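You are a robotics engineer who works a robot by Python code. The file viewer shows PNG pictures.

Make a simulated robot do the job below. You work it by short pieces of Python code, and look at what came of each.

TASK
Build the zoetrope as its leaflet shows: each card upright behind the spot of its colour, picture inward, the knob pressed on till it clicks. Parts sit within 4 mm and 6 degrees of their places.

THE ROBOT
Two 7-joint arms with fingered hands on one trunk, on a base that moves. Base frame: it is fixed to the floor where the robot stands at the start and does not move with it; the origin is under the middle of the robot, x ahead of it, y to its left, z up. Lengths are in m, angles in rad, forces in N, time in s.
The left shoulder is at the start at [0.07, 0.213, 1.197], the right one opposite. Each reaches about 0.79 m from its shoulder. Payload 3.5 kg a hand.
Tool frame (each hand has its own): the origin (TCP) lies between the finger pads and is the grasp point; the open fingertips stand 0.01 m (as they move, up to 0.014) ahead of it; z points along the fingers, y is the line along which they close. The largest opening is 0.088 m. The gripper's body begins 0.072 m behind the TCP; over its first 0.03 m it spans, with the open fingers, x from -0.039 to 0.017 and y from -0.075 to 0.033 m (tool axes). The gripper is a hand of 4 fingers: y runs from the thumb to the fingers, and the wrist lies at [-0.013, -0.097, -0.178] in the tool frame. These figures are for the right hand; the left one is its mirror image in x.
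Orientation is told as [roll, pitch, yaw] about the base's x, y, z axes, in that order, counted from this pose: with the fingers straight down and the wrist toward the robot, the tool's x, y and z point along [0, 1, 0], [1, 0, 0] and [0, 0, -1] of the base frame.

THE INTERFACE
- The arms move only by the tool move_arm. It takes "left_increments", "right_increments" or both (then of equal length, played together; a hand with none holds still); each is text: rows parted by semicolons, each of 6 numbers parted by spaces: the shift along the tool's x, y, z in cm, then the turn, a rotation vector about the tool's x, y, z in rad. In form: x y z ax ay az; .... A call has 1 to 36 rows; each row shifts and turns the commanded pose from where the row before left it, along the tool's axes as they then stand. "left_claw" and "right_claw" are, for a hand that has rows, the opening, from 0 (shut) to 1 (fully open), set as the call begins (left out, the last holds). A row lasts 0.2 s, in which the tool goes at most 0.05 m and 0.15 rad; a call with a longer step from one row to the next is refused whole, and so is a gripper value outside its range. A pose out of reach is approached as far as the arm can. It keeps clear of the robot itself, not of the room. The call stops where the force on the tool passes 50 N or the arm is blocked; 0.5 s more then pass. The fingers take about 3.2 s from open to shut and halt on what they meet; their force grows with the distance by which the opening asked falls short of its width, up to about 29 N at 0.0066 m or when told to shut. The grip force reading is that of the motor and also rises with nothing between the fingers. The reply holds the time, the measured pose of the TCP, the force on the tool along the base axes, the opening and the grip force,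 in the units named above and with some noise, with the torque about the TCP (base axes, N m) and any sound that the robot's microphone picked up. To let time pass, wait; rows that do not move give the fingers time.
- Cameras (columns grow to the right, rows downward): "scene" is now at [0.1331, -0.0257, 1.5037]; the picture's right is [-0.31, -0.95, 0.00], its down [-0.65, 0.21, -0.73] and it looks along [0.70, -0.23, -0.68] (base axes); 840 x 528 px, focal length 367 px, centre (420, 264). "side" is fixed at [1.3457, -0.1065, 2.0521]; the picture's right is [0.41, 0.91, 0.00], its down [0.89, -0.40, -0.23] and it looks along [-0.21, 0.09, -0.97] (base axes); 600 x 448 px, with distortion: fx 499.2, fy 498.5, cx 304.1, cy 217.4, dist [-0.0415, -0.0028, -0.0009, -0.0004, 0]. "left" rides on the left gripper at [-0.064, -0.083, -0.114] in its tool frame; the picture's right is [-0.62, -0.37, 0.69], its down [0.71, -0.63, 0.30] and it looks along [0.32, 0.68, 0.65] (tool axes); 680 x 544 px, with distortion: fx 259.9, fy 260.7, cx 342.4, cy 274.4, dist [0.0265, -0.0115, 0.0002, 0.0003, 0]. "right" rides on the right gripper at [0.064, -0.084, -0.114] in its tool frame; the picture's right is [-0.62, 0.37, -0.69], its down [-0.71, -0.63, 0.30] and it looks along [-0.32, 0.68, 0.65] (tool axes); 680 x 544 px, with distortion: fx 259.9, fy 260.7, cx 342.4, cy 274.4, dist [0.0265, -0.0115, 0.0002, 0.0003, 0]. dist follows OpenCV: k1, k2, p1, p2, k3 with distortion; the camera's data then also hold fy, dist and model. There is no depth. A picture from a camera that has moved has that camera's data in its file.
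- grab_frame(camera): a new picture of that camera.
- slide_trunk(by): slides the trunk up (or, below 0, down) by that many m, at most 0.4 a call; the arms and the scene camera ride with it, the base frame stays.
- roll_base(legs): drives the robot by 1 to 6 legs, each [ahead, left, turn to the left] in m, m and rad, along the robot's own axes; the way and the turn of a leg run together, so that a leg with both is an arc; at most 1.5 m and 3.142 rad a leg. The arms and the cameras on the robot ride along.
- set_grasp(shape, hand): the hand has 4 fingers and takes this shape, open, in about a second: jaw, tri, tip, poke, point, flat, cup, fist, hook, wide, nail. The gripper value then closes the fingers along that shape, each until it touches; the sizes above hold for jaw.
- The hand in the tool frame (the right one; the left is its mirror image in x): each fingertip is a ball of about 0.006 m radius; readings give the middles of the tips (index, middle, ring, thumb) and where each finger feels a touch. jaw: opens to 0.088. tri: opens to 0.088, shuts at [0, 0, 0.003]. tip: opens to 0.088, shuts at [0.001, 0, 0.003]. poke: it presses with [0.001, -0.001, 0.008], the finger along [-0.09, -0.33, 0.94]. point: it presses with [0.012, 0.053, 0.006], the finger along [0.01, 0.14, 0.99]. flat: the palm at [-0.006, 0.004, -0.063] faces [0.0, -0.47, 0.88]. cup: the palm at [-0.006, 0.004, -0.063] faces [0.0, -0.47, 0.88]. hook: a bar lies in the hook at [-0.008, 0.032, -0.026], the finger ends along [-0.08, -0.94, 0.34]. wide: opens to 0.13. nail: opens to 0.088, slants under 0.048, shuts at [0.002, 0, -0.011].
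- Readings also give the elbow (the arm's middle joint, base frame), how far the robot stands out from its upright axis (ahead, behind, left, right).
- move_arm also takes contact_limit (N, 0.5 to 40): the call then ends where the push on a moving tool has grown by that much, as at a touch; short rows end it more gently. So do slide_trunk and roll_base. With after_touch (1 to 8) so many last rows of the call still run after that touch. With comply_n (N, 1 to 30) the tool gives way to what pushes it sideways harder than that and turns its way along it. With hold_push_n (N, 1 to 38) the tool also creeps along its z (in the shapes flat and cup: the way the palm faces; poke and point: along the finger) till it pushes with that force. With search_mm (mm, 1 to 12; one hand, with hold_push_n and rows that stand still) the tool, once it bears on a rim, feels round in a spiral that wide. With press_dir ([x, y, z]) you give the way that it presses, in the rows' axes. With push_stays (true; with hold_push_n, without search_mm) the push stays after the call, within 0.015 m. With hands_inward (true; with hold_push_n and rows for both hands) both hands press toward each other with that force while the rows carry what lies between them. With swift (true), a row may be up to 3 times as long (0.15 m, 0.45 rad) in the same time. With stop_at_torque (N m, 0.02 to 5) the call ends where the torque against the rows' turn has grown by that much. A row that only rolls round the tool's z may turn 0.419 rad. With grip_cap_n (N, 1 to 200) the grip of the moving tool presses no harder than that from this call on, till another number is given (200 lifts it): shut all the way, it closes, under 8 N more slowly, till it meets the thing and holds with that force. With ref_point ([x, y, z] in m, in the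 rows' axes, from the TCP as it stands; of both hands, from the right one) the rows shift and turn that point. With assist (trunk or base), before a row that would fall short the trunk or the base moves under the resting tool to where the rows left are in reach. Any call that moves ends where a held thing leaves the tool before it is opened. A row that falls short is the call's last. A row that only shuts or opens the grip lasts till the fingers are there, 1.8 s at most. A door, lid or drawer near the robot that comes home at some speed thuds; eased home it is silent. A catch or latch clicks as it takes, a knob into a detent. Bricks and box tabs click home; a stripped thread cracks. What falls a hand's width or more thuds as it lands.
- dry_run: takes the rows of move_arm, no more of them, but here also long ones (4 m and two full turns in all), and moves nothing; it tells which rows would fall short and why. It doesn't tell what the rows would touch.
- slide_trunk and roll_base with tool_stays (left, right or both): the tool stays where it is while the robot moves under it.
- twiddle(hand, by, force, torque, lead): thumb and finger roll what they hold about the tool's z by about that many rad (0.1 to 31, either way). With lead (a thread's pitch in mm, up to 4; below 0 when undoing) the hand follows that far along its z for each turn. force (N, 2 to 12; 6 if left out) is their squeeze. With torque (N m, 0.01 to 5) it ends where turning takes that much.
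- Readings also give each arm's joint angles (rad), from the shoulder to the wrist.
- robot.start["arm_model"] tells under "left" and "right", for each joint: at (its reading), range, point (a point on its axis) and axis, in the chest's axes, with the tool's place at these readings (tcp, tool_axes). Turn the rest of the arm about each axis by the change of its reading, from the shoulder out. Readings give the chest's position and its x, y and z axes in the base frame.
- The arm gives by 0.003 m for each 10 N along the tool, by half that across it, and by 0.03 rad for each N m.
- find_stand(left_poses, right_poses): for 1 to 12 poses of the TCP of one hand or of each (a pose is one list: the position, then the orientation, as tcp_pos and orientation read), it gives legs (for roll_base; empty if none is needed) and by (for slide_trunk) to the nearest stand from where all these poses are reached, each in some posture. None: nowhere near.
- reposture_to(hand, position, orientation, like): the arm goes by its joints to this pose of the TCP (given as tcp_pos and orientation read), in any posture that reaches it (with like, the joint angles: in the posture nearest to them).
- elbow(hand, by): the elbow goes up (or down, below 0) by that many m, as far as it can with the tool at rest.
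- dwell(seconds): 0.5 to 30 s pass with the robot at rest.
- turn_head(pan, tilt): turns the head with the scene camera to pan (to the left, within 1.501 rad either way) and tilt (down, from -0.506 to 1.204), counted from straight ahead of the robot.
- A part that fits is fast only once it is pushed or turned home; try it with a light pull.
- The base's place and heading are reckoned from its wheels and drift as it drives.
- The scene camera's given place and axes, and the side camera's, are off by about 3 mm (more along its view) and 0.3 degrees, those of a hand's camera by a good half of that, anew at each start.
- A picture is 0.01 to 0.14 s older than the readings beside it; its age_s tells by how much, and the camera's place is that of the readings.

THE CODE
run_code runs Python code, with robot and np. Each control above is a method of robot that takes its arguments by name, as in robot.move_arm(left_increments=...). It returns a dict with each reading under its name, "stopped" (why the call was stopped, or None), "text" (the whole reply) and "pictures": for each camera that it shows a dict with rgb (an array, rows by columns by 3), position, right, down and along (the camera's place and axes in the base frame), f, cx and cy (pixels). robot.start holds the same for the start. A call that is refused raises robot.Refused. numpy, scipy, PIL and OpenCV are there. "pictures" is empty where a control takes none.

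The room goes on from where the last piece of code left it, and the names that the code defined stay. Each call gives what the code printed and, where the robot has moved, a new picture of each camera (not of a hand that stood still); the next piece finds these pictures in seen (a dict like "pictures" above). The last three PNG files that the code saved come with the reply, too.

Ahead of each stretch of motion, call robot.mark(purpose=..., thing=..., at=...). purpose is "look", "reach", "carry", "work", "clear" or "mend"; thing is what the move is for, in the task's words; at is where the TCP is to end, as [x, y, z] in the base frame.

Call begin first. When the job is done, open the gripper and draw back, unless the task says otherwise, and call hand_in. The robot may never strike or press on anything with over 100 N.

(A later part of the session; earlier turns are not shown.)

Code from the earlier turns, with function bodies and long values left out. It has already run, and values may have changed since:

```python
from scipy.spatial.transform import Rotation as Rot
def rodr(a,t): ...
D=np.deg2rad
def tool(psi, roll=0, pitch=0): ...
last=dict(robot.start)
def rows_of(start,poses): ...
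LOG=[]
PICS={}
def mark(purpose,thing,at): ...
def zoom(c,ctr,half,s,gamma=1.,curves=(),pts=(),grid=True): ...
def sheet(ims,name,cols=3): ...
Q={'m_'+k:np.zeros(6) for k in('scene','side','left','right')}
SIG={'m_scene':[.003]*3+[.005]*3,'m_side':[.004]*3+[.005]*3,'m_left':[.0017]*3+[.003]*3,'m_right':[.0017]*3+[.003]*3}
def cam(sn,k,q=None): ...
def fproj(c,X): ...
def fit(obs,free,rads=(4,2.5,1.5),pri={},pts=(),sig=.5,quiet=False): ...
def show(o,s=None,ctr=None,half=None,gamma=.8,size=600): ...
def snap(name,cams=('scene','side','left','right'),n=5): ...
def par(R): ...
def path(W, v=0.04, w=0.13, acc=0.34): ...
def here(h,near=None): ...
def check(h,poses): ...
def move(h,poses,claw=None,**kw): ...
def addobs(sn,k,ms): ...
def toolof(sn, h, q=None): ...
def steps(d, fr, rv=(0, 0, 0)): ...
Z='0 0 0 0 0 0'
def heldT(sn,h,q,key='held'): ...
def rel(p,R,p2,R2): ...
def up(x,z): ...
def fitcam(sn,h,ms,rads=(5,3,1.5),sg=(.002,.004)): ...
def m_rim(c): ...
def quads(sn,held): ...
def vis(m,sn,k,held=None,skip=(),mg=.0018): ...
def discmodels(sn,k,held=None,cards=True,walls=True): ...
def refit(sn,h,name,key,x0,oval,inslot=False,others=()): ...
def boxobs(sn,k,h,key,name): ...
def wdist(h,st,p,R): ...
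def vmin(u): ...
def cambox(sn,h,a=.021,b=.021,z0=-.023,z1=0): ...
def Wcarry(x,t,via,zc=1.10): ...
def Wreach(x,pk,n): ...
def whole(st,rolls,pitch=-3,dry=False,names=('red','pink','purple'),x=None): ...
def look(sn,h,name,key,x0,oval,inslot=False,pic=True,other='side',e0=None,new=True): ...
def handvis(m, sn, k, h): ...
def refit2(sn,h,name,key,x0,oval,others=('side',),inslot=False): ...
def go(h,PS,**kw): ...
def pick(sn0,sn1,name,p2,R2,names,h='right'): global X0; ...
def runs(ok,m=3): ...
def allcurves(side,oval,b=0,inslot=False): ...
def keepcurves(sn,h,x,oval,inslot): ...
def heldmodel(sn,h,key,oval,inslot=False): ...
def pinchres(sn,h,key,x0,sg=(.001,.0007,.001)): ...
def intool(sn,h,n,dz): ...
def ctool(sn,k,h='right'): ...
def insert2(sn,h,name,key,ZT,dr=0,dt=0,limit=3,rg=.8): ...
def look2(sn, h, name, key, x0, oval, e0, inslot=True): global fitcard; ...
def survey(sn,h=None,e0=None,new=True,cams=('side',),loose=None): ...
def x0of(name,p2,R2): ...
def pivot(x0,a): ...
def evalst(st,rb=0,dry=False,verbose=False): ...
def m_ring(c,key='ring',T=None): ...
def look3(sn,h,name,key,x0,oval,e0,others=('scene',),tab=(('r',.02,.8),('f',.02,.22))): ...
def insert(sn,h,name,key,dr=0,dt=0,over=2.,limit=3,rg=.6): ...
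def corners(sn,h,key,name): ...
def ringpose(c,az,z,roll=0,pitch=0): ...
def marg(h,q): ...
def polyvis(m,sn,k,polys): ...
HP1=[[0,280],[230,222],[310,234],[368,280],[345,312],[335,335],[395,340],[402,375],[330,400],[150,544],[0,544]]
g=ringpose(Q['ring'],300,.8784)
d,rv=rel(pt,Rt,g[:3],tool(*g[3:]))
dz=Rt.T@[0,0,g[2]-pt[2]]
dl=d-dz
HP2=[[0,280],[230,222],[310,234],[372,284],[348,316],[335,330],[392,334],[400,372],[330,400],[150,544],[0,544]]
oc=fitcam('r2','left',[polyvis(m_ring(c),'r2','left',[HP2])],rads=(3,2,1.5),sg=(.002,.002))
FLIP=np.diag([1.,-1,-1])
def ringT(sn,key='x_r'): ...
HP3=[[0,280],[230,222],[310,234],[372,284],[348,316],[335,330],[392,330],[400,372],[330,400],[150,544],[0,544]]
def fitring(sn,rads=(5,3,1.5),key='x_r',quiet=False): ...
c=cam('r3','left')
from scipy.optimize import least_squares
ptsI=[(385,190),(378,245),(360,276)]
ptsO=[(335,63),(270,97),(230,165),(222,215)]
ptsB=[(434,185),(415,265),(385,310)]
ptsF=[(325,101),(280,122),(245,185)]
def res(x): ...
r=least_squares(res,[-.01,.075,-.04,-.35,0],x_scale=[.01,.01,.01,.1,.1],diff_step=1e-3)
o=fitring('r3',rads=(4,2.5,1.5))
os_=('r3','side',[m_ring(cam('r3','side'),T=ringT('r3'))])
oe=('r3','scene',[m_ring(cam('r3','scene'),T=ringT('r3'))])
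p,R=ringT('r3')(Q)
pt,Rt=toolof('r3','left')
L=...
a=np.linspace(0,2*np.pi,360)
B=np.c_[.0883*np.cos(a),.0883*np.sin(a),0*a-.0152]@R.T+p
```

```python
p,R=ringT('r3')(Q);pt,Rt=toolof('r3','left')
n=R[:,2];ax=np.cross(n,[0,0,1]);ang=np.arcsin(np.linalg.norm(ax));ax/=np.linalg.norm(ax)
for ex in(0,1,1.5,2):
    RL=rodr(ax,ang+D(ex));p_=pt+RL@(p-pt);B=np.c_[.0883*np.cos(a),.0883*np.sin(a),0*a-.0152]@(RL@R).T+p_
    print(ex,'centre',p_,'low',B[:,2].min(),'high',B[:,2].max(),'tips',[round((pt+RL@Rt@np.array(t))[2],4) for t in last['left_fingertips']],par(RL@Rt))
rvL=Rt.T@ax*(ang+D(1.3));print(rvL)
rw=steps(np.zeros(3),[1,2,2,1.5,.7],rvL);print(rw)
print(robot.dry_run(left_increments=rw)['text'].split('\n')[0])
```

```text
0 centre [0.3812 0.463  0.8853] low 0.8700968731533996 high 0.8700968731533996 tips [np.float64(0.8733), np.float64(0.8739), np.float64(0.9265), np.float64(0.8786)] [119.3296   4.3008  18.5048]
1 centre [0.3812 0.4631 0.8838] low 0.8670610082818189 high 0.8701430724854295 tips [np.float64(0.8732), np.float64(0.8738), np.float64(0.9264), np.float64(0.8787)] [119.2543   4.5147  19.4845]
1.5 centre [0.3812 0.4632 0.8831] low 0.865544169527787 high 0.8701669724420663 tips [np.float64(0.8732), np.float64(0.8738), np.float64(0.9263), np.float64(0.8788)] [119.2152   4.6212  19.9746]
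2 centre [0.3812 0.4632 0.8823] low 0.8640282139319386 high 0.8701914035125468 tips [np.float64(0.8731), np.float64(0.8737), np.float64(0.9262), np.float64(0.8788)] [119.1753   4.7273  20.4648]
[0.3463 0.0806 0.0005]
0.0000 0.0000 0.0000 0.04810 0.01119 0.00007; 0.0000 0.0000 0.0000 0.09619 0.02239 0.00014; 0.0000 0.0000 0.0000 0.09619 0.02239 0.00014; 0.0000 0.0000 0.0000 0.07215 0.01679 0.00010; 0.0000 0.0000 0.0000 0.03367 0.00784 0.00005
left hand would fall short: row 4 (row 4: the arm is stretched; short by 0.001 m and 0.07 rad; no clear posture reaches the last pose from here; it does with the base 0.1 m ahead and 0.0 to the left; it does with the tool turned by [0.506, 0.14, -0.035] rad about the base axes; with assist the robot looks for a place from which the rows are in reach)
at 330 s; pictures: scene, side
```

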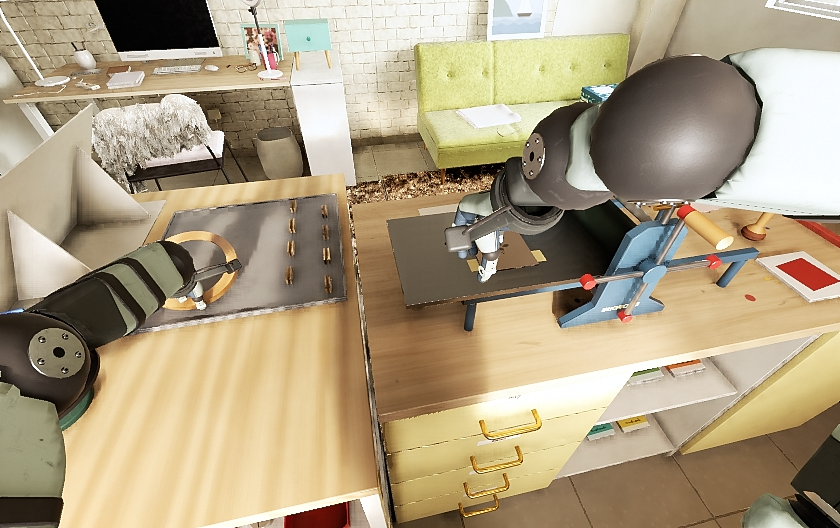

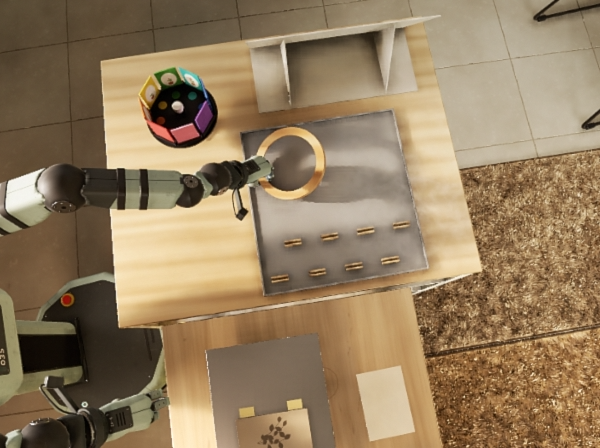

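```python
x=here('left',120);print(x)
for du,dv,psi,pit in((0.03,-.015,118,20),(0.05,-.015,112,20),(0.05,-.015,112,18),(0.07,-.22,125,20),(.08,-.24,135,20)):
    y=np.array([x[0]+du,x[1]+dv,x[2],psi,4.6,pit])
    PS=path([x,y],v=.03,w=.1) if dv>-.1 else path([x,up(x,.93),up(y,.93),y],v=.04,w=.1)
    print(du,dv,psi,pit);check('left',PS)
```

```text
[  0.4079   0.3832   0.8777 120.0301   0.1146  -0.1719]
0.03 -0.015 118 20
rows 6 err 0.0077 margin 0.16 wd 0.592 leaflet [0.468 0.316 0.286 0.286 0.322] q [ 1.59 -0.05 -0.2   0.2   0.   -1.13  0.44] elbow [0.48  0.039 1.1  ]
left hand would fall short: row 5 (row 5: the arm is stretched; short by 0.003 m and 0.035 rad; no clear posture reaches the last pose from here; it does with the base 0.1 m ahead and 0.0 to the left; it does with the tool turned by [0.506, 0.122, -0.035] rad about the base axes; with assist the robot looks for a place from which the rows are in reach)
0.05 -0.015 112 20
rows 6 err 0.0057 margin 0.16 wd 0.592 leaflet [0.469 0.328 0.294 0.293 0.323] q [ 1.59 -0.07 -0.18  0.2   0.   -1.13  0.36] elbow [0.489 0.039 1.1  ]
left hand would fall short: row 5 (row 5: the arm is stretched; short by 0.004 m and 0.035 rad; no clear posture reaches the last pose from here; it does with the base 0.1 m ahead and 0.0 to the left; it does with the tool turned by [0.524, 0.07, -0.035] rad about the base axes; with assist the robot looks for a place from which the rows are in reach)
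0.05 -0.015 112 18
rows 6 err 0.0011 margin 0.16 wd 0.592 leaflet [0.469 0.332 0.295 0.293 0.323] q [ 1.59 -0.08 -0.19  0.2   0.01 -1.11  0.36] elbow [0.49  0.039 1.099]
every row is in reach
0.07 -0.22 125 20
rows 9 err 0.0001 margin 0.45 wd 0.399 leaflet [0.471 0.338 0.293 0.289 0.31 ] q [ 2.28  0.22  0.48  1.82  0.76 -0.23  0.31] elbow [ 0.427 -0.026  1.292]
every row is in reach
0.08 -0.24 135 20
rows 10 err 0.0002 margin 0.45 wd 0.383 leaflet [0.471 0.338 0.294 0.289 0.31 ] q [ 2.29  0.23  0.54  1.89  0.85 -0.23  0.52] elbow [ 0.427 -0.027  1.294]
every row is in reach
at 330 s; pictures: scene, side
```

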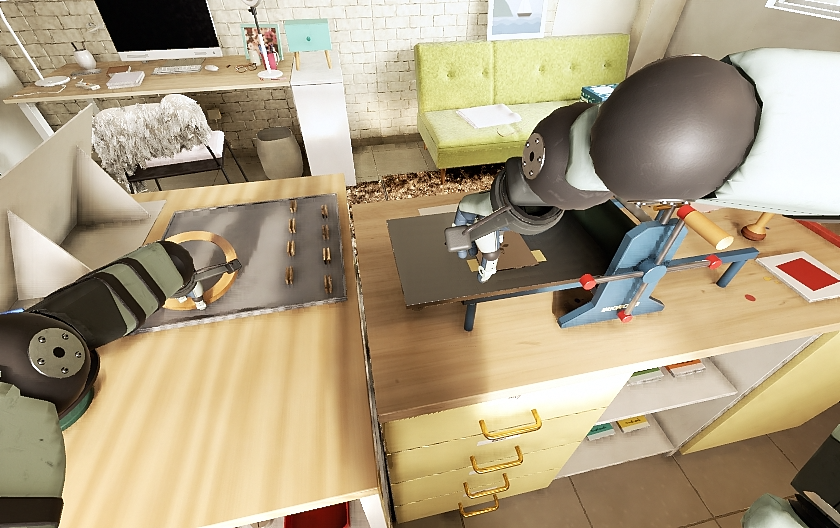

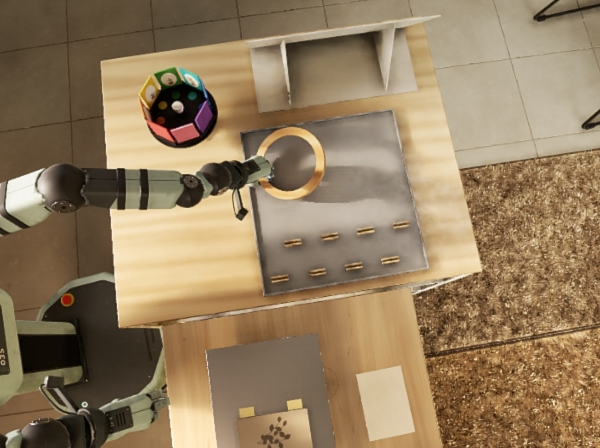

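```python
y=np.array([.478,.163,.8755,128,4.6,20])
PS=path([x,up(x,.94),np.r_[y[:2],.94,y[3:]],y],v=.04,w=.1)
for p_,R_ in PS: print(np.round(p_,3),np.round(par(R_),1))
mark('mend','ring',y[:3]);go('left',PS+[PS[-1]])
snap('r4',('left','side','scene'))
o=fitring('r4',rads=(4,2.5,1.5))
def ringrep(sn):
    p,R=ringT(sn)(Q);pt,Rt=toolof(sn,'left');a=np.linspace(0,2*np.pi,360)
    for nm,L in(('tips',last['left_fingertips']),('touch',last['left_touch'] or [])):
        print(nm,[(round(np.hypot(*y_[:2])*1e3,1),round(y_[2]*1e3,1)) for y_ in[R.T@(pt+Rt@np.array(t)-p) for t in L if t is not None]])
    B=np.c_[.0883*np.cos(a),.0883*np.sin(a),0*a-.0152]@R.T+p;print('lowest',B[B[:,2].argmin()],'highest',B[B[:,2].argmax()],'tips z',[round((pt+Rt@np.array(t))[2],4) for t in last['left_fingertips']])
ringrep('r4')
os_=('r4','side',[m_ring(cam('r4','side'),T=ringT('r4'))]);oe=('r4','scene',[m_ring(cam('r4','scene'),T=ringT('r4'))])
sheet([show(o,gamma=.9,size=600),show(os_,gamma=.9,size=600),show(oe,gamma=.9,size=600)],'a.png',3)
```

```text
[0.408 0.382 0.89 ] [120.1   0.1  -0.1]
[0.412 0.371 0.912] [120.5   0.4   0.9]
[0.421 0.341 0.931] [121.5   1.    3.6]
[0.432 0.307 0.938] [122.8   1.7   6.8]
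[0.443 0.272 0.94 ] [124.    2.4  10. ]
[0.454 0.237 0.938] [125.3   3.1  13.2]
[0.465 0.203 0.93 ] [126.5   3.8  16.3]
[0.474 0.174 0.91 ] [127.6   4.4  19. ]
[0.478 0.164 0.888] [128.    4.6  19.9]
[0.478 0.163 0.876] [128.    4.6  20. ]
t 332.1 stop None at [  0.4784   0.1616   0.8747 128.0628   4.6229  20.2943] F [ 0.2908  0.0739 -0.4   ] mean None gap 0.0065 grip 17.7 
  q [2.267, 0.234, 0.511, 1.82, 0.801, -0.232, 0.353] touch [[-0.0086, 0.0088, -0.0138], [0.008, 0.0025, 0.0008], None, [-0.0001, -0.0052, -0.0007]] heard None
r4/left:63,0.52
x_r [-0.018   0.0778 -0.0352 -0.315  -0.0955 -0.    ] +- [0.0002 0.0004 0.0003 0.0043 0.0031 0.001 ]
ring centre [0.4394 0.2391 0.8796] normal [-0.0325  0.0215  0.9992]
tips [(np.float64(82.6), np.float64(-12.0)), (np.float64(83.6), np.float64(-10.3)), (np.float64(79.1), np.float64(47.3)), (np.float64(95.1), np.float64(-6.2))]
touch [(np.float64(72.9), np.float64(1.9)), (np.float64(87.1), np.float64(-8.4)), (np.float64(91.5), np.float64(-5.3))]
lowest [0.3661 0.2871 0.8609] highest [0.5133 0.1898 0.8678] tips z [np.float64(0.8704), np.float64(0.8719), np.float64(0.9291), np.float64(0.8766)]
at 332 s; pictures: scene, left, side, a.png
```

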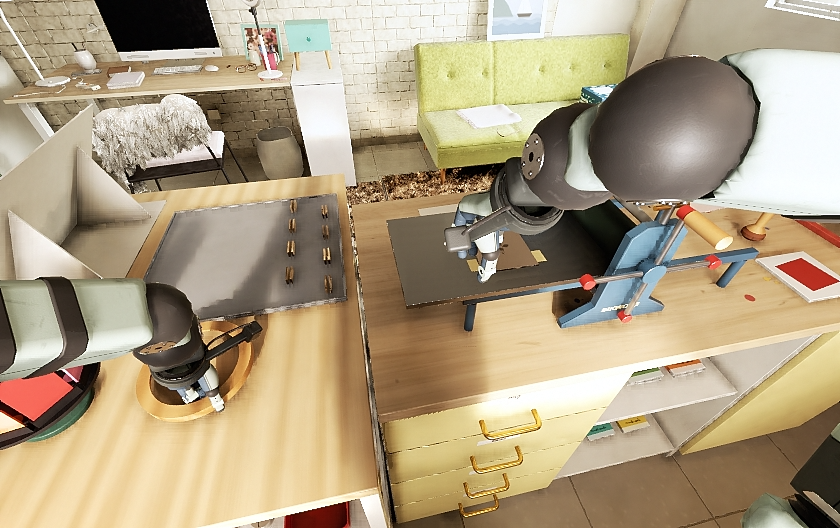

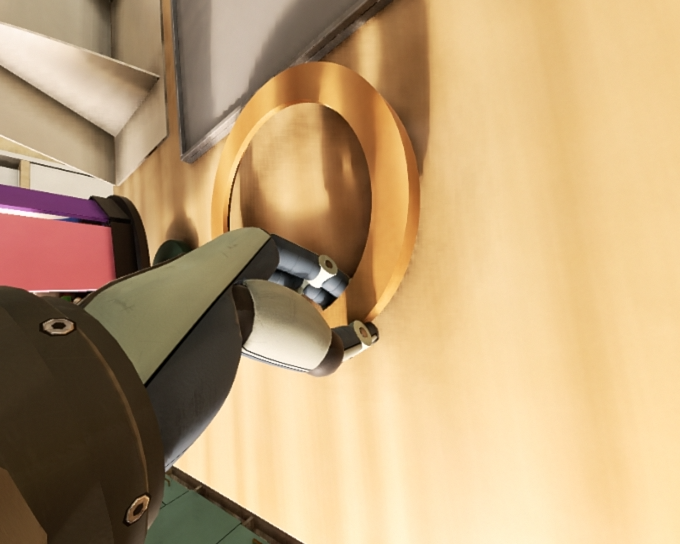

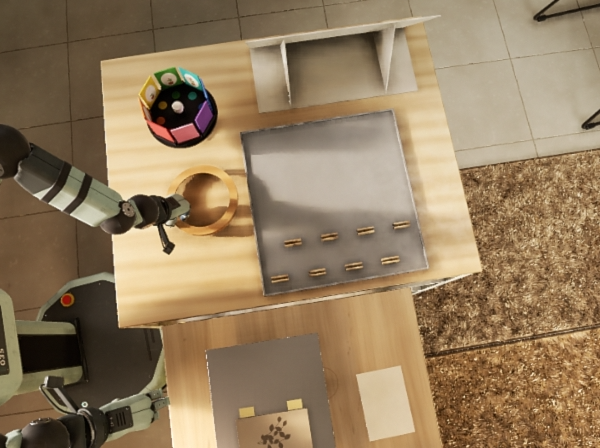

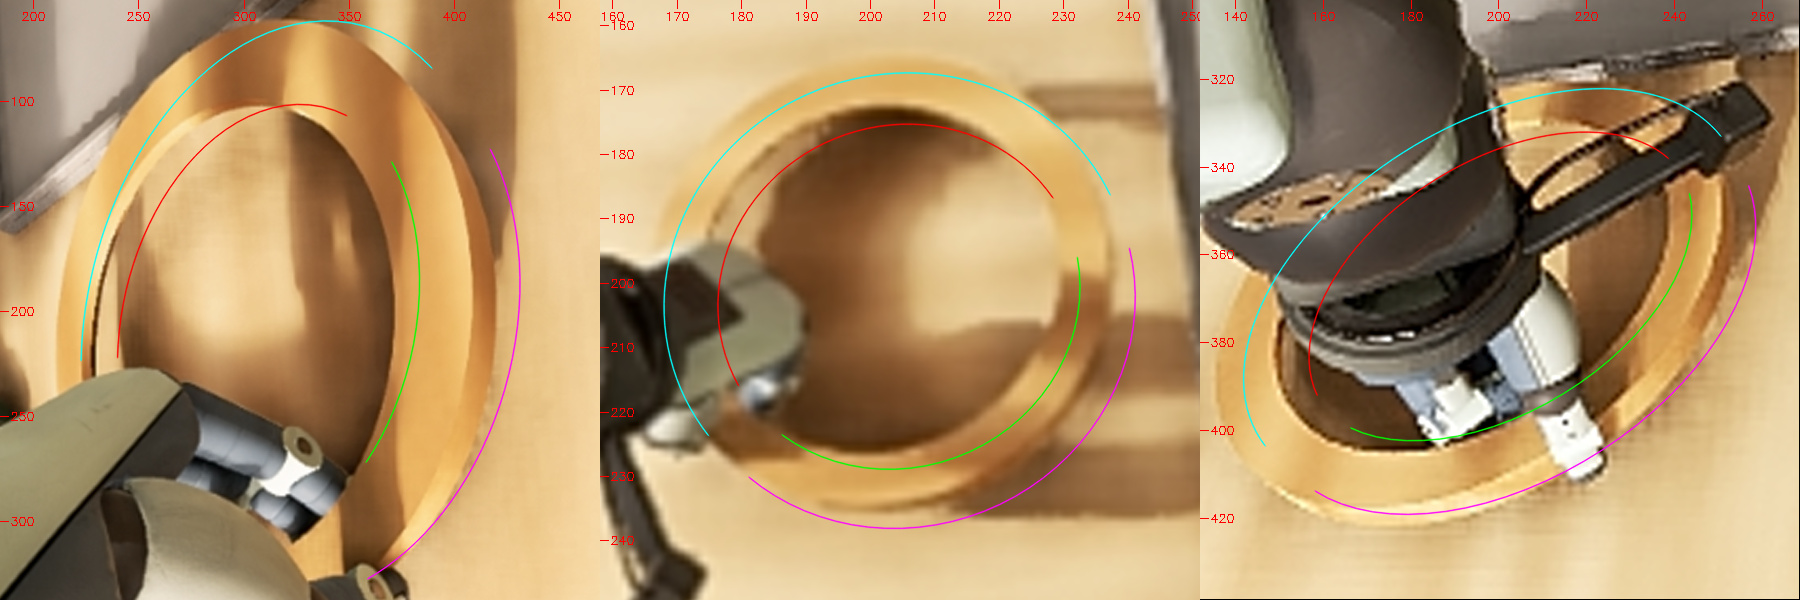

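```python
def ringinit(sn,I,O,B,F,x0):
    c=cam(sn,'left')
    def res(x):
        Q['x_r']=np.r_[x,0];p,R=ringT(sn)(Q);ro,ri,th,tf=Q['ringd'];a=np.linspace(0,2*np.pi,3000);o=[]
        for P,r,z in((I,ri,0),(O,ro,0),(B,ro,-th),(F,ri,-tf)):
            uv=fproj(c,np.c_[r*np.cos(a),r*np.sin(a),0*a+z]@R.T+p);o+=[np.linalg.norm(uv-u,axis=1).min() for u in P]
        return o
    r=least_squares(res,x0,x_scale=[.01,.01,.01,.1,.1],diff_step=1e-3);print(r.x,np.round(r.fun,1));Q['x_r']=np.r_[r.x,0]
ringinit('r4',[(372,200),(362,252)],[(320,61),(262,88),(222,155),(211,220)],[(420,195),(402,272)],[(305,102),(262,123),(233,185)],[-.008,.077,-.035,-.33,-.02])
o=fitring('r4',rads=(3,2,1.5));ringrep('r4');print(last['left_fingertips'])
os_=('r4','side',[m_ring(cam('r4','side'),T=ringT('r4'))]);oe=('r4','scene',[m_ring(cam('r4','scene'),T=ringT('r4'))])
sheet([show(o,gamma=.9,size=600),show(os_,gamma=.9,size=600),show(oe,gamma=.9,size=600),zoom(cam('r4','left'),(262,125),30,10,1.2),zoom(cam('r3','left'),(320,100),25,12,1.0),zoom(cam('r2','left'),(340,170),25,12,1.0)],'a.png',3)
```

```text
[-0.0125  0.0776 -0.0399 -0.371  -0.1173] [0.3 0.2 0.4 0.6 0.7 0.2 0.4 0.  0.3 2.  0.2]
r4/left:122,0.19
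x_r [-0.0108  0.0741 -0.0408 -0.3709 -0.1354  0.    ] +- [0.0001 0.0002 0.0001 0.0018 0.0019 0.001 ]
ring centre [0.4352 0.2338 0.8867] normal [-0.0278 -0.0469  0.9985]
tips [(np.float64(81.1), np.float64(-14.3)), (np.float64(81.0), np.float64(-12.2)), (np.float64(71.9), np.float64(45.1)), (np.float64(92.9), np.float64(-7.7))]
touch [(np.float64(70.7), np.float64(-1.1)), (np.float64(84.3), np.float64(-10.1)), (np.float64(89.2), np.float64(-7.0))]
lowest [0.3906 0.1587 0.8667] highest [0.4799 0.3107 0.8763] tips z [np.float64(0.8704), np.float64(0.8719), np.float64(0.9291), np.float64(0.8766)]
[[-0.0071, 0.0042, 0.0026], [0.0069, 0.0062, 0.0015], [0.0205, -0.0036, -0.0548], [0.0003, -0.0083, 0.0013]]
at 332 s; pictures: a.png
```

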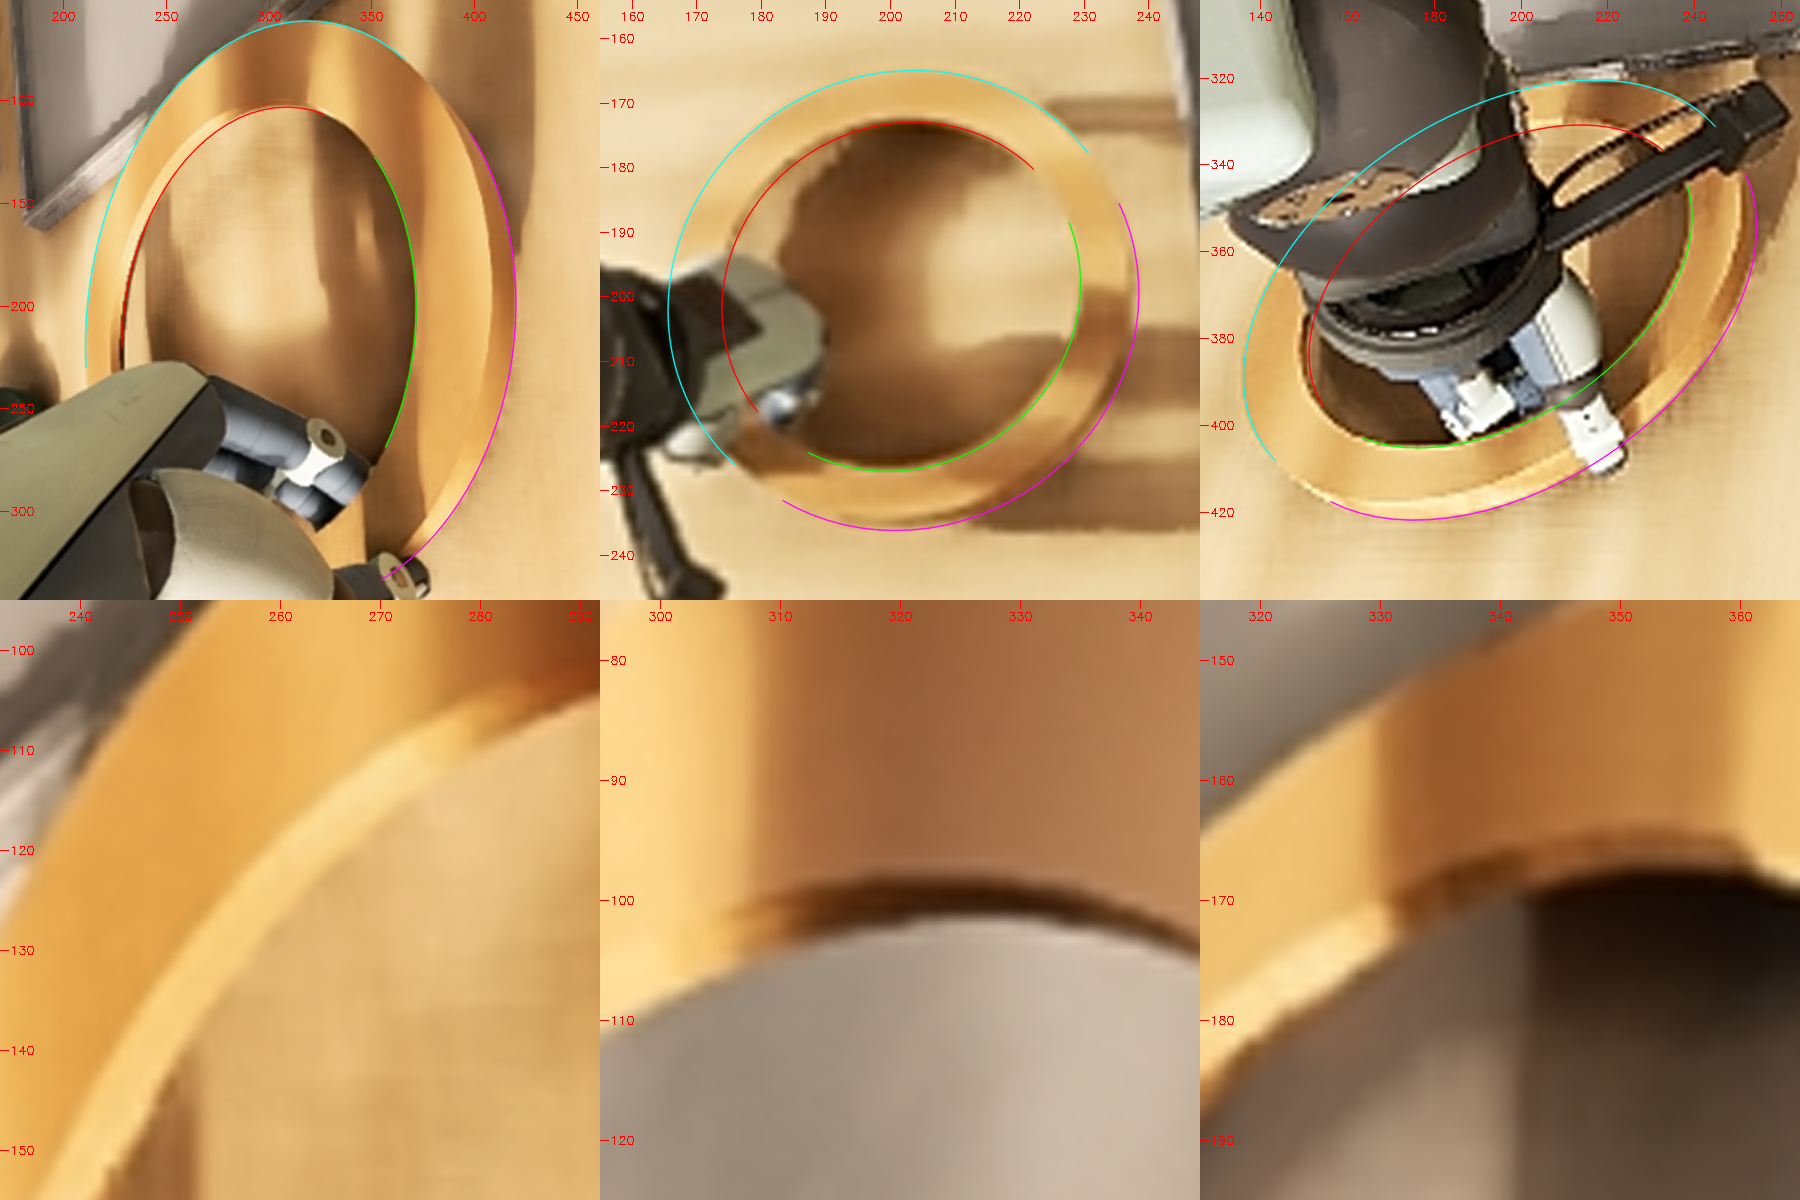

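```python
p,R=ringT('r4')(Q);x=here('left',128);print(x)
cen=p[:2].copy();az=np.degrees(np.arctan2(*(x[:2]-cen)[::-1]))%360;print(az)
g=ringpose(cen,az+2,.875,0,-3);print(g)
def mix(t,z,roll,pit): return np.r_[x[:2]+(g[:2]-x[:2])*t,z,x[3]+(g[3]-x[3])*t,roll,pit]
W=[mix(0,.8747,7,23.3),mix(0,.8755,7,23.3),mix(.1,.8765,6.5,22.5),mix(.35,.8768,5,18),mix(.6,.876,3,11),mix(.85,.8755,1.5,4),mix(1,.875,0.3,-1),mix(1,.875,0,-3),mix(1,.875,0,-3)]
PS=[(w[:3],tool(*w[3:])) for w in W]
mark('mend','ring',g[:3]);go('left',PS,claw=.42)
snap('r5',('left','side','scene'));print(last['left_fingertips'])
```

```text
[  0.4784   0.1616   0.8747 128.0628   4.6229  20.2943]
300.8976087188247
[  0.4779   0.1677   0.875  122.8976   0.      -3.    ]
t 334.1 stop None at [  0.4784   0.1668   0.8769 122.8342  -0.0572  -3.094 ] F [-1.4275 -0.8788 -1.1   ] mean None gap 0.0374 grip 0.0 
  q [2.306, 0.133, 0.494, 2.112, 0.853, 0.328, 0.611] touch None heard None
[[-0.0072, 0.0244, 0.0038], [0.0074, 0.0241, 0.0032], [0.0205, -0.0061, -0.0471], [0.0003, -0.0252, 0.002]]
at 334 s; pictures: scene, left, side
```

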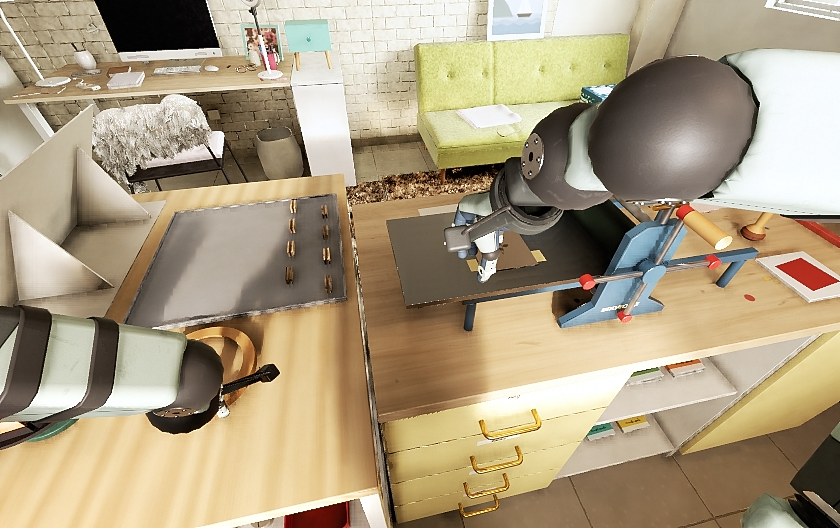

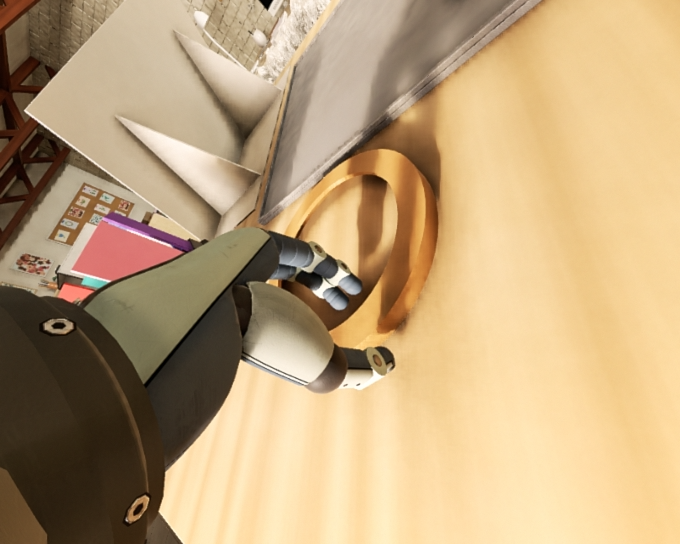

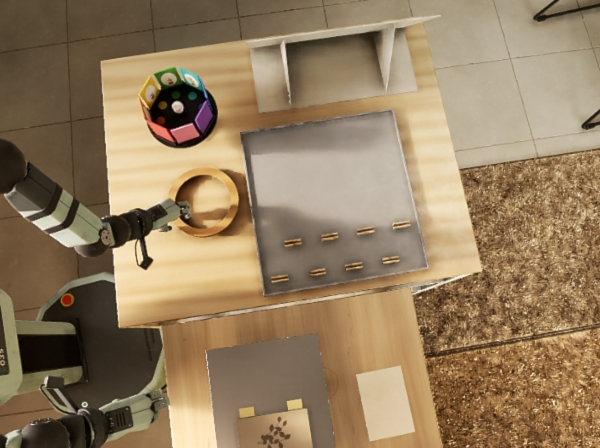

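```python
def m_ring2(c,T):
    # all visible circles of the ring
    p,R=T(Q);cl=R.T@(c['position']-p);a0=np.arctan2(cl[1],cl[0]);dist=np.hypot(*cl[:2]);t=np.arccos(min(1,Q['ringd'][0]/dist));ti=np.arccos(min(1,Q['ringd'][1]/dist))
    def f(q,c):
        ro,ri,th,tf=q['ringd'];o=[];p,R=T(q)
        for a,r,z in((np.linspace(a0+t+.1,a0+2*np.pi-t-.1,90),ro,0),(np.linspace(a0-t+.1,a0+t-.1,50),ro,-th),(np.linspace(a0-ti+.2,a0+ti-.2,50),ri,0),(np.linspace(a0+ti+.5,a0+2*np.pi-ti-.5,70),ri,-tf),(np.linspace(a0+ti+.5,a0+2*np.pi-ti-.5,70),ri,0),(np.linspace(a0-t+.3,a0+t-.3,40),ro,0)):
            if a[-1]>a[0]+.2: o.append(np.c_[r*np.cos(a),r*np.sin(a),0*a+z]@R.T+p)
        return o
    return f
Q['ring0']=Q['ring'].copy();Q['ring']=np.array([.438,.236,.8747]);flat=lambda k:(lambda q:(q[k][:3],np.eye(3)))
c=cam('r5','left');cs=cam('r5','side')
os_=('r5','side',[polyvis(m_ring(cs),'r5','side',[[[160,198],[192,196],[194,224],[160,232]]])]);fit([os_],['ring'],rads=(3,2,1.5),pri={'ring':(Q['ring'].copy(),np.array([.01,.01,.0001]))})
oc=fitcam('r5','left',[polyvis(m_ring(c),'r5','left',[HP1])],rads=(3,2,1.5),sg=(.002,.002))
oc=fitcam('r5','left',[polyvis(m_ring2(c,flat('ring')),'r5','left',[HP1])],rads=(1.5,1.2),sg=(.002,.002))
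pt,Rt=toolof('r5','left');print('tool',pt,par(Rt),'r',np.hypot(*(pt-Q['ring'])[:2]),'ring in tool',Rt.T@(Q['ring']-pt))
o1=addobs('r1','left',[polyvis(m_ring2(cam('r1','left'),flat('ring0')),'r1','left',[HP1])]);o2=addobs('r2','left',[polyvis(m_ring2(cam('r2','left'),flat('ring0')),'r2','left',[HP2])])
for s_ in('r1','r2'): SIG['e_'+s_+'left']=[.002]*6
rd0=Q['ringd'].copy();fit([oc,o1,o2],['ringd','e_r5left','e_r1left','e_r2left'],rads=(1.5,1.2,1.2),pri={'ringd':(rd0,np.array([.0003,.001,.001,.002]))})
for s_,k_ in(('r2','ring0'),('r5','ring')):
    pt,Rt=toolof(s_,'left');print(s_,'tool',pt,par(Rt),'r',np.hypot(*(pt-Q[k_])[:2]),'ring in tool',Rt.T@(Q[k_]-pt),'TCP over top',pt[2]-Q[k_][2])
sheet([show(oc,gamma=1.,size=900),show(os_,gamma=1,size=900)],'a.png',2)
```

```text
r5/side:152,0.27
ring [0.436  0.2334 0.8747] +- [0.0002 0.0002 0.0001]
r5/left:104,0.24
e_r5left [ 0.0001 -0.0021  0.0017 -0.0013 -0.003   0.0003] +- [0.0003 0.0004 0.0005 0.0016 0.0015 0.002 ]
r5/left:212,0.16
e_r5left [-0.0001 -0.0021  0.0018 -0.0011 -0.0041  0.0003] +- [0.0003 0.0003 0.0004 0.0014 0.0012 0.002 ]
tool [0.4775 0.1653 0.8795] [122.8218  -0.021   -3.0945] r 0.0797652301771036 ring in tool [-0.0021  0.0794  0.0091]
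r5/left:212,0.12 r1/left:218,0.09 r2/left:197,0.09
ringd [0.0883 0.0691 0.0151 0.0041] +- [0.0002 0.0002 0.0001 0.0001]
e_r5left [-0.0001 -0.0021  0.0014  0.0003 -0.0035  0.0003] +- [0.0005 0.0005 0.0005 0.0015 0.0012 0.002 ]
e_r1left [ 0.0002 -0.0001 -0.0011  0.0002 -0.0014  0.    ] +- [0.0005 0.0004 0.0006 0.0016 0.0013 0.002 ]
e_r2left [ 0.0002  0.0001 -0.0007 -0.0008 -0.0007 -0.    ] +- [0.0005 0.0004 0.0005 0.0015 0.0012 0.002 ]
r2 tool [0.407  0.3807 0.8757] [120.0848  -0.4925   0.1132] r 0.07778453524489763 ring in tool [-0.0002  0.0778 -0.0033] TCP over top -0.0031486565681615453
r5 tool [0.4774 0.1654 0.8792] [122.8225  -0.034   -3.1856] r 0.0795685434963609 ring in tool [-0.0021  0.0792  0.009 ] TCP over top 0.0045523524335429055
at 334 s; pictures: a.png
```

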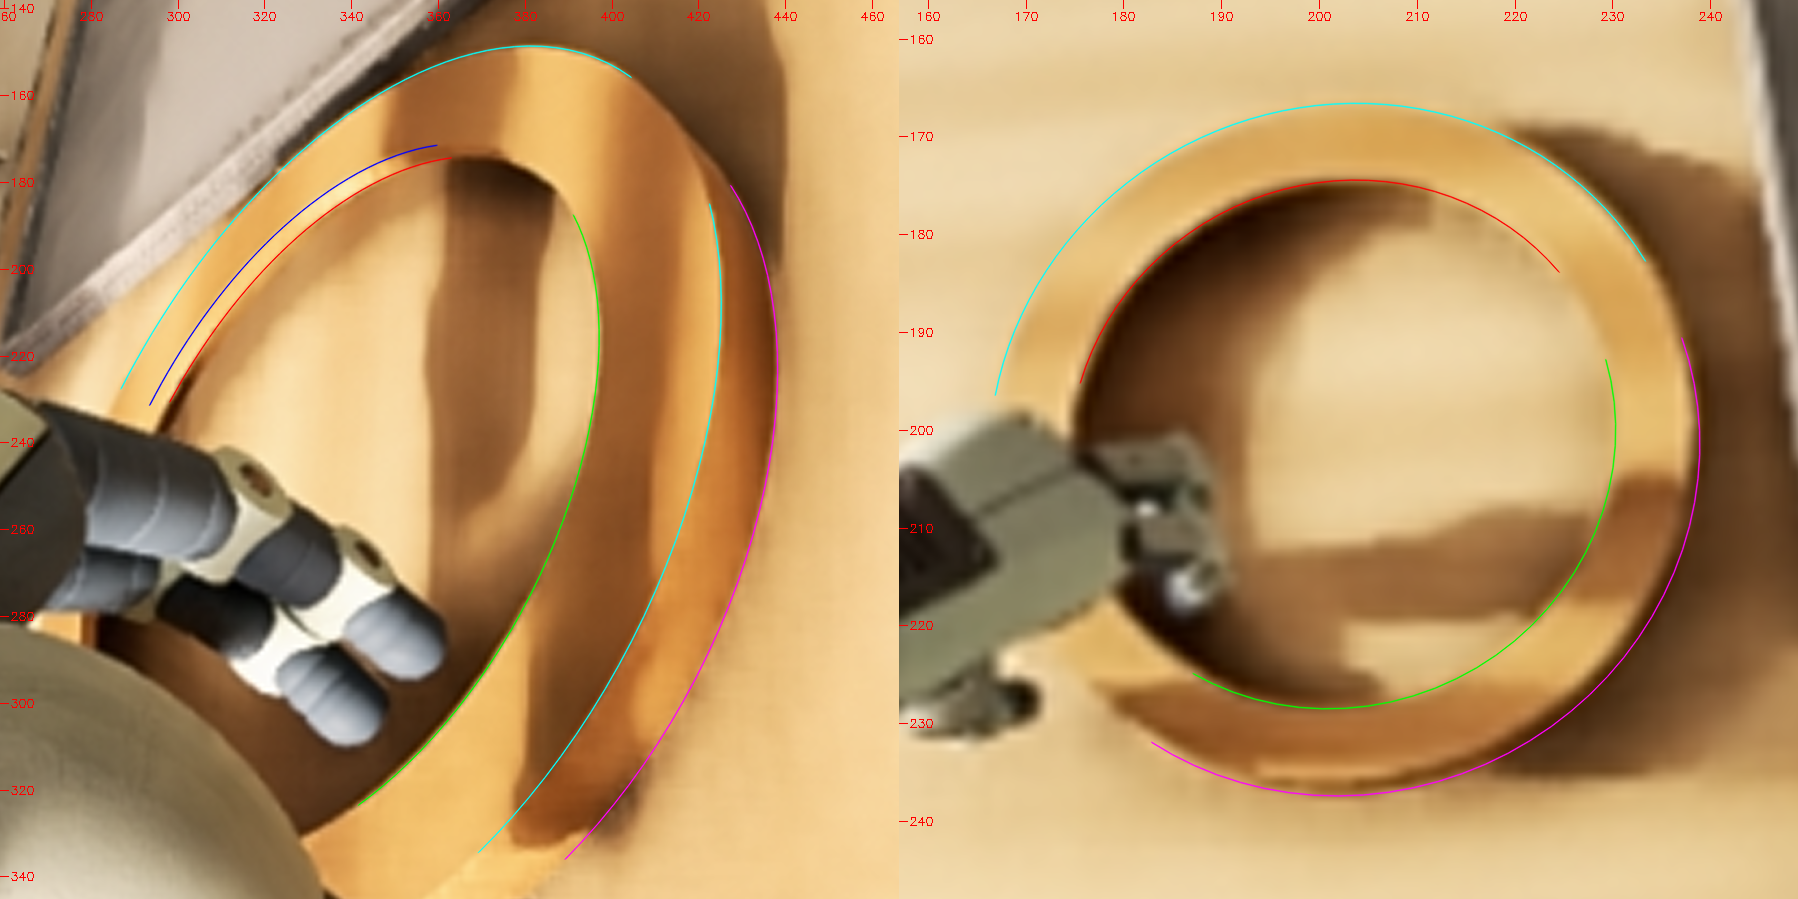

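```python
ims=[]
for sn,tips in(('r5',[[-.007,.0245,.003],[.007,.0245,.003],[0,-.025,.0023]]),('r1',[[-.007,.0258,.003],[.007,.0258,.003],[0,-.0257,.0023]])):
    c=cam(sn,'left');pt,Rt=toolof(sn,'left');cv=[]
    for t in tips:
        P=pt+Rt@np.array(t);v=P-c['position'];v/=np.linalg.norm(v);e1=np.cross(v,[0,0,1.]);e1/=np.linalg.norm(e1);e2=np.cross(v,e1);a=np.linspace(0,2*np.pi,40)
        cv.append(P+.006*(np.outer(np.cos(a),e1)+np.outer(np.sin(a),e2)));cv.append(np.array([P,P+Rt@[0,0,.002]]))
    ims+=[zoom(c,(342,288),28,14,1.,curves=cv),zoom(c,(378,358),28,14,1.,curves=cv)]
sheet(ims,'a.png',2)
```

```text
at 334 s; pictures: a.png
```

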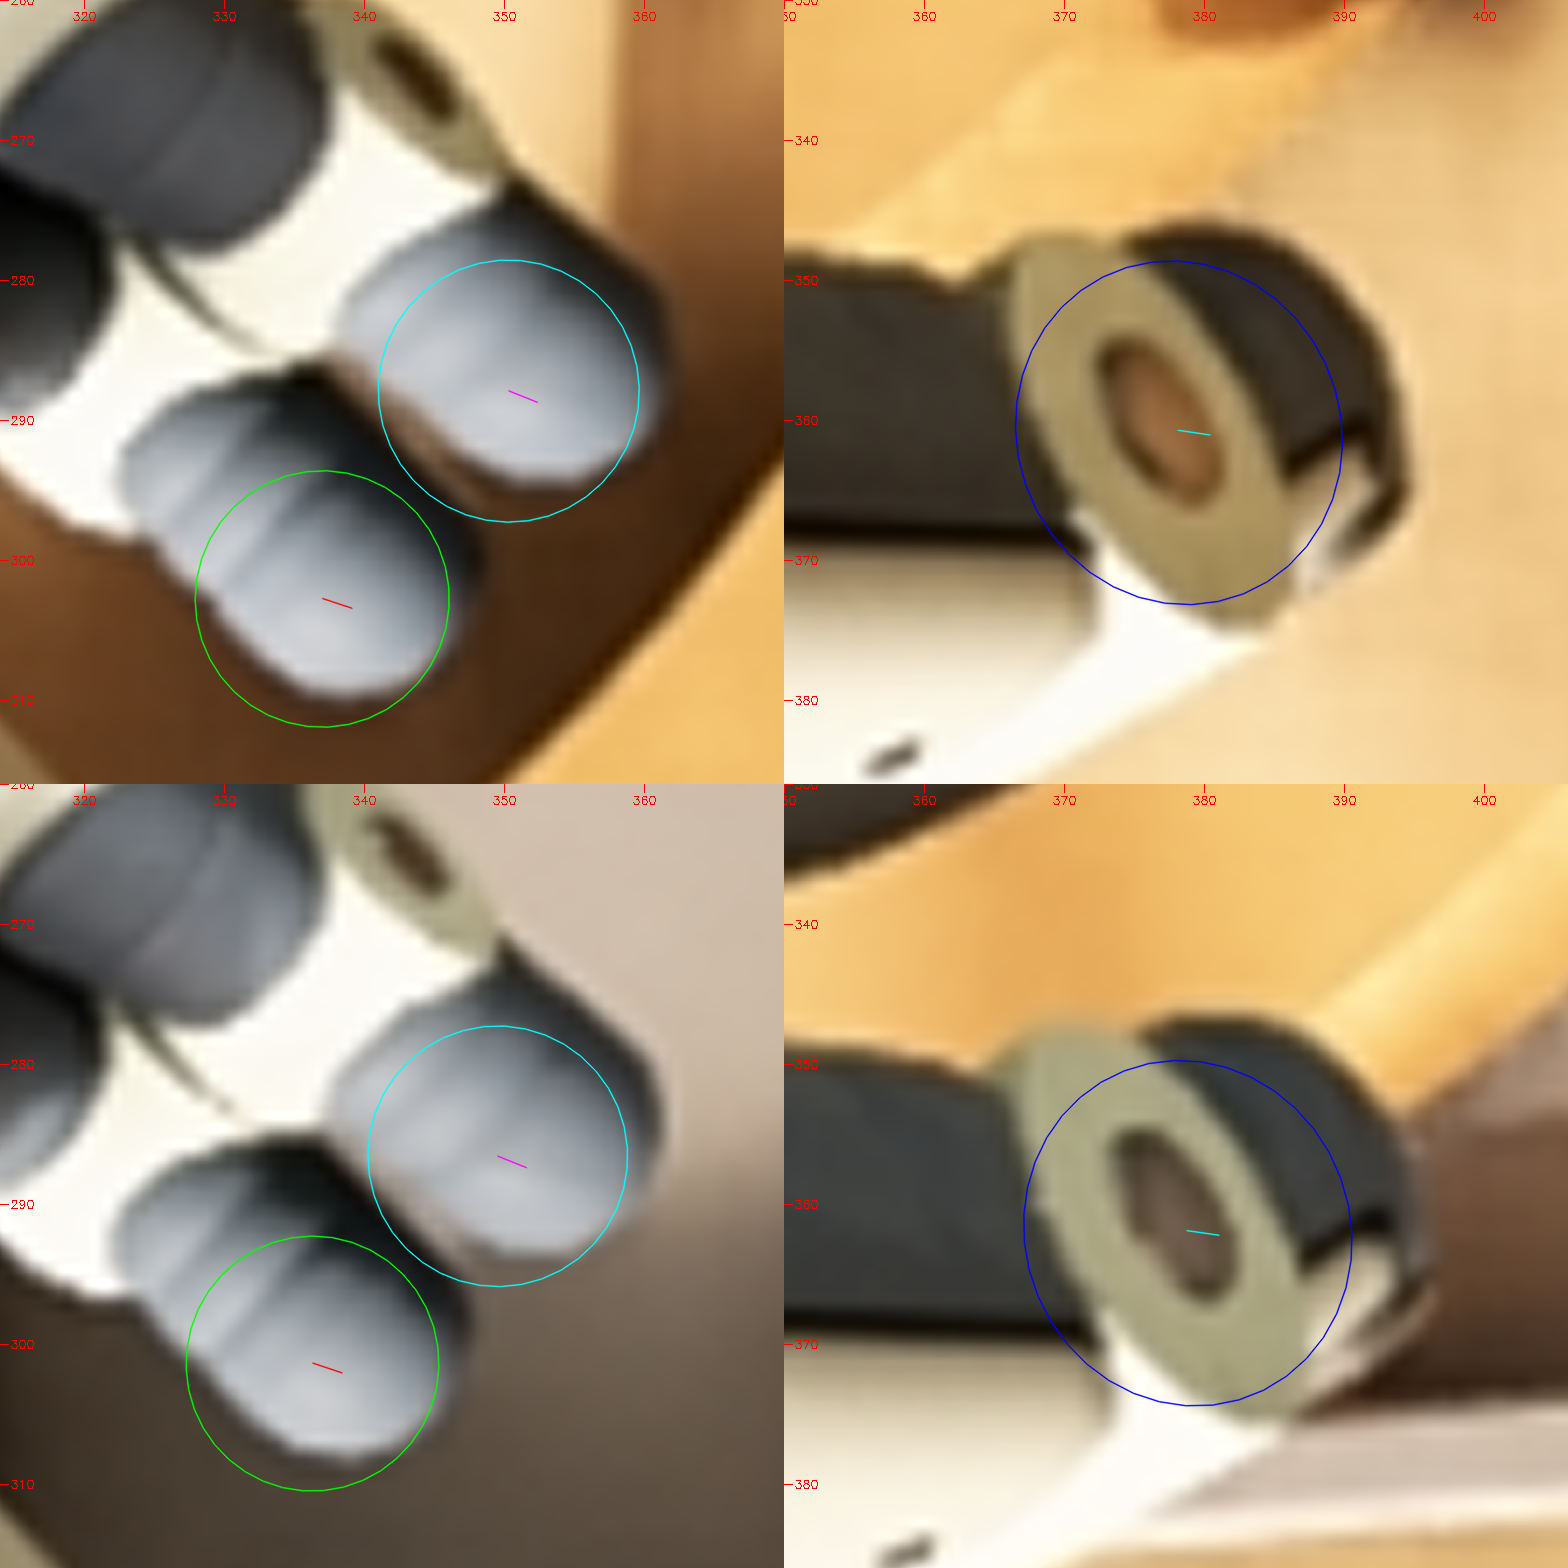

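```python
for i,r in enumerate(LOG):
    for h in('right','left'):
        if h+'_tcp_pos' in r and r[h+'_tcp_pos'][2]<.9:
            print(i,h,r.get('time'),r[h+'_tcp_pos'][2],np.round(r[h+'_orientation'],2),r.get(h+'_shape'),'F',r[h+'_force'][2],r.get(h+'_mean force'),'tips',r[h+'_fingertips'][0],r[h+'_fingertips'][3],'touch',r.get(h+'_touch'))
for k in PICS:
    if 'left' in PICS[k]: print(k,PICS[k]['r']['left_shape'],PICS[k]['r']['left_finger_gap'],end=' | ')
```

```text
5 right None 0.8826 [0.   0.   0.24] tri F 0.5 None tips [0.008, 0.0329, 0.0026] [0.0003, -0.0344, 0.0028] touch None
6 right None 0.8765 [0.   0.   0.24] tri F 1.2 None tips [0.008, 0.0329, 0.0026] [0.0003, -0.0344, 0.0028] touch [None, [-0.0094, 0.032, 0.01], None, None]
7 right None 0.8765 [0.   0.   0.24] tri F 3.2 [0.37, 0.03, 2.41] tips [0.0064, 0.0187, 0.0028] [0.0003, -0.0234, 0.0021] touch [[0.0065, 0.0172, 0.0051], [-0.0072, 0.0134, 0.0032], None, [0.0, -0.0195, 0.0031]]
14 right None 0.8879 [0.  0.  1.4] tri F -0.7 None tips [0.0068, 0.0289, 0.0025] [0.0009, -0.0289, 0.0025] touch None
15 right None 0.888 [0.  0.  1.4] tri F 0.2 [0.19, -0.13, 0.13] tips [0.0078, 0.0097, 0.0037] [0.0003, -0.0157, 0.0015] touch [[0.0041, 0.0081, 0.0033], [-0.0071, 0.0103, 0.0028], None, [0.0002, -0.0119, 0.0021]]
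33 right None 0.8801 [-0.  -0.  -1.5] tri F 0.0 None tips [0.0076, 0.026, 0.003] [0.0, -0.0272, 0.0026] touch None
34 right None 0.8818 [-0.  -0.  -1.5] tri F -0.3 [0.0, -0.17, 0.15] tips [0.0068, 0.0145, 0.0032] [-0.0006, -0.0157, 0.0028] touch [[0.0062, 0.0098, 0.0032], [-0.006, 0.0086, 0.0039], None, [0.0005, -0.0116, 0.0017]]
121 left None 0.8769 [-0.01  0.    1.85] tri F 0.6 None tips [-0.007, 0.0211, 0.0024] [-0.0007, -0.023, 0.0021] touch None
122 left None 0.8777 [ 0.   -0.    1.85] tri F 0.2 [-0.08, 0.2, -0.25] tips [-0.0072, 0.0052, 0.0017] [0.0003, -0.0083, 0.0013] touch [[-0.008, 0.0114, -0.0127], [0.0085, 0.0048, 0.0008], None, [0.0001, -0.004, -0.0018]]
123 left None 0.8747 [0.09 0.35 2.02] tri F -0.4 None tips [-0.0071, 0.0042, 0.0026] [0.0003, -0.0083, 0.0013] touch [[-0.0086, 0.0088, -0.0138], [0.008, 0.0025, 0.0008], None, [-0.0001, -0.0052, -0.0007]]
124 left None 0.8769 [-0.   -0.05  1.9 ] tri F -1.1 None tips [-0.0072, 0.0244, 0.0038] [0.0003, -0.0252, 0.002] touch None
s0 jaw 0.0873 | s1 jaw 0.0873 | s2 jaw 0.0873 | s3 jaw 0.0873 | w1 jaw 0.0873 | l1 jaw 0.0874 | g1 tri 0.0294 | g2 tri 0.0294 | g3 tri 0.0 | g4 tri 0.0 | k0 tri 0.0 | k1 tri 0.0 | k2 tri 0.0 | k3 tri 0.0 | k5 tri 0.0 | r0 tri 0.0 | r1 tri 0.0389 | n1 tri 0.0 | n9 tri 0.0 | y3 tri 0.0 | y4 tri 0.0 | o0 tri 0.0 | d0 tri 0.0 | u2 tri 0.0 | g5 tri 0.0 | g6 tri 0.0 | g7 tri 0.0 | g8 tri 0.0 | g9 tri 0.0 | g10 tri 0.0316 | r2 tri 0.0325 | r3 tri 0.0119 | r4 tri 0.0065 | r5 tri 0.0374 |
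at 334 s; pictures: none, as the robot has not moved
```

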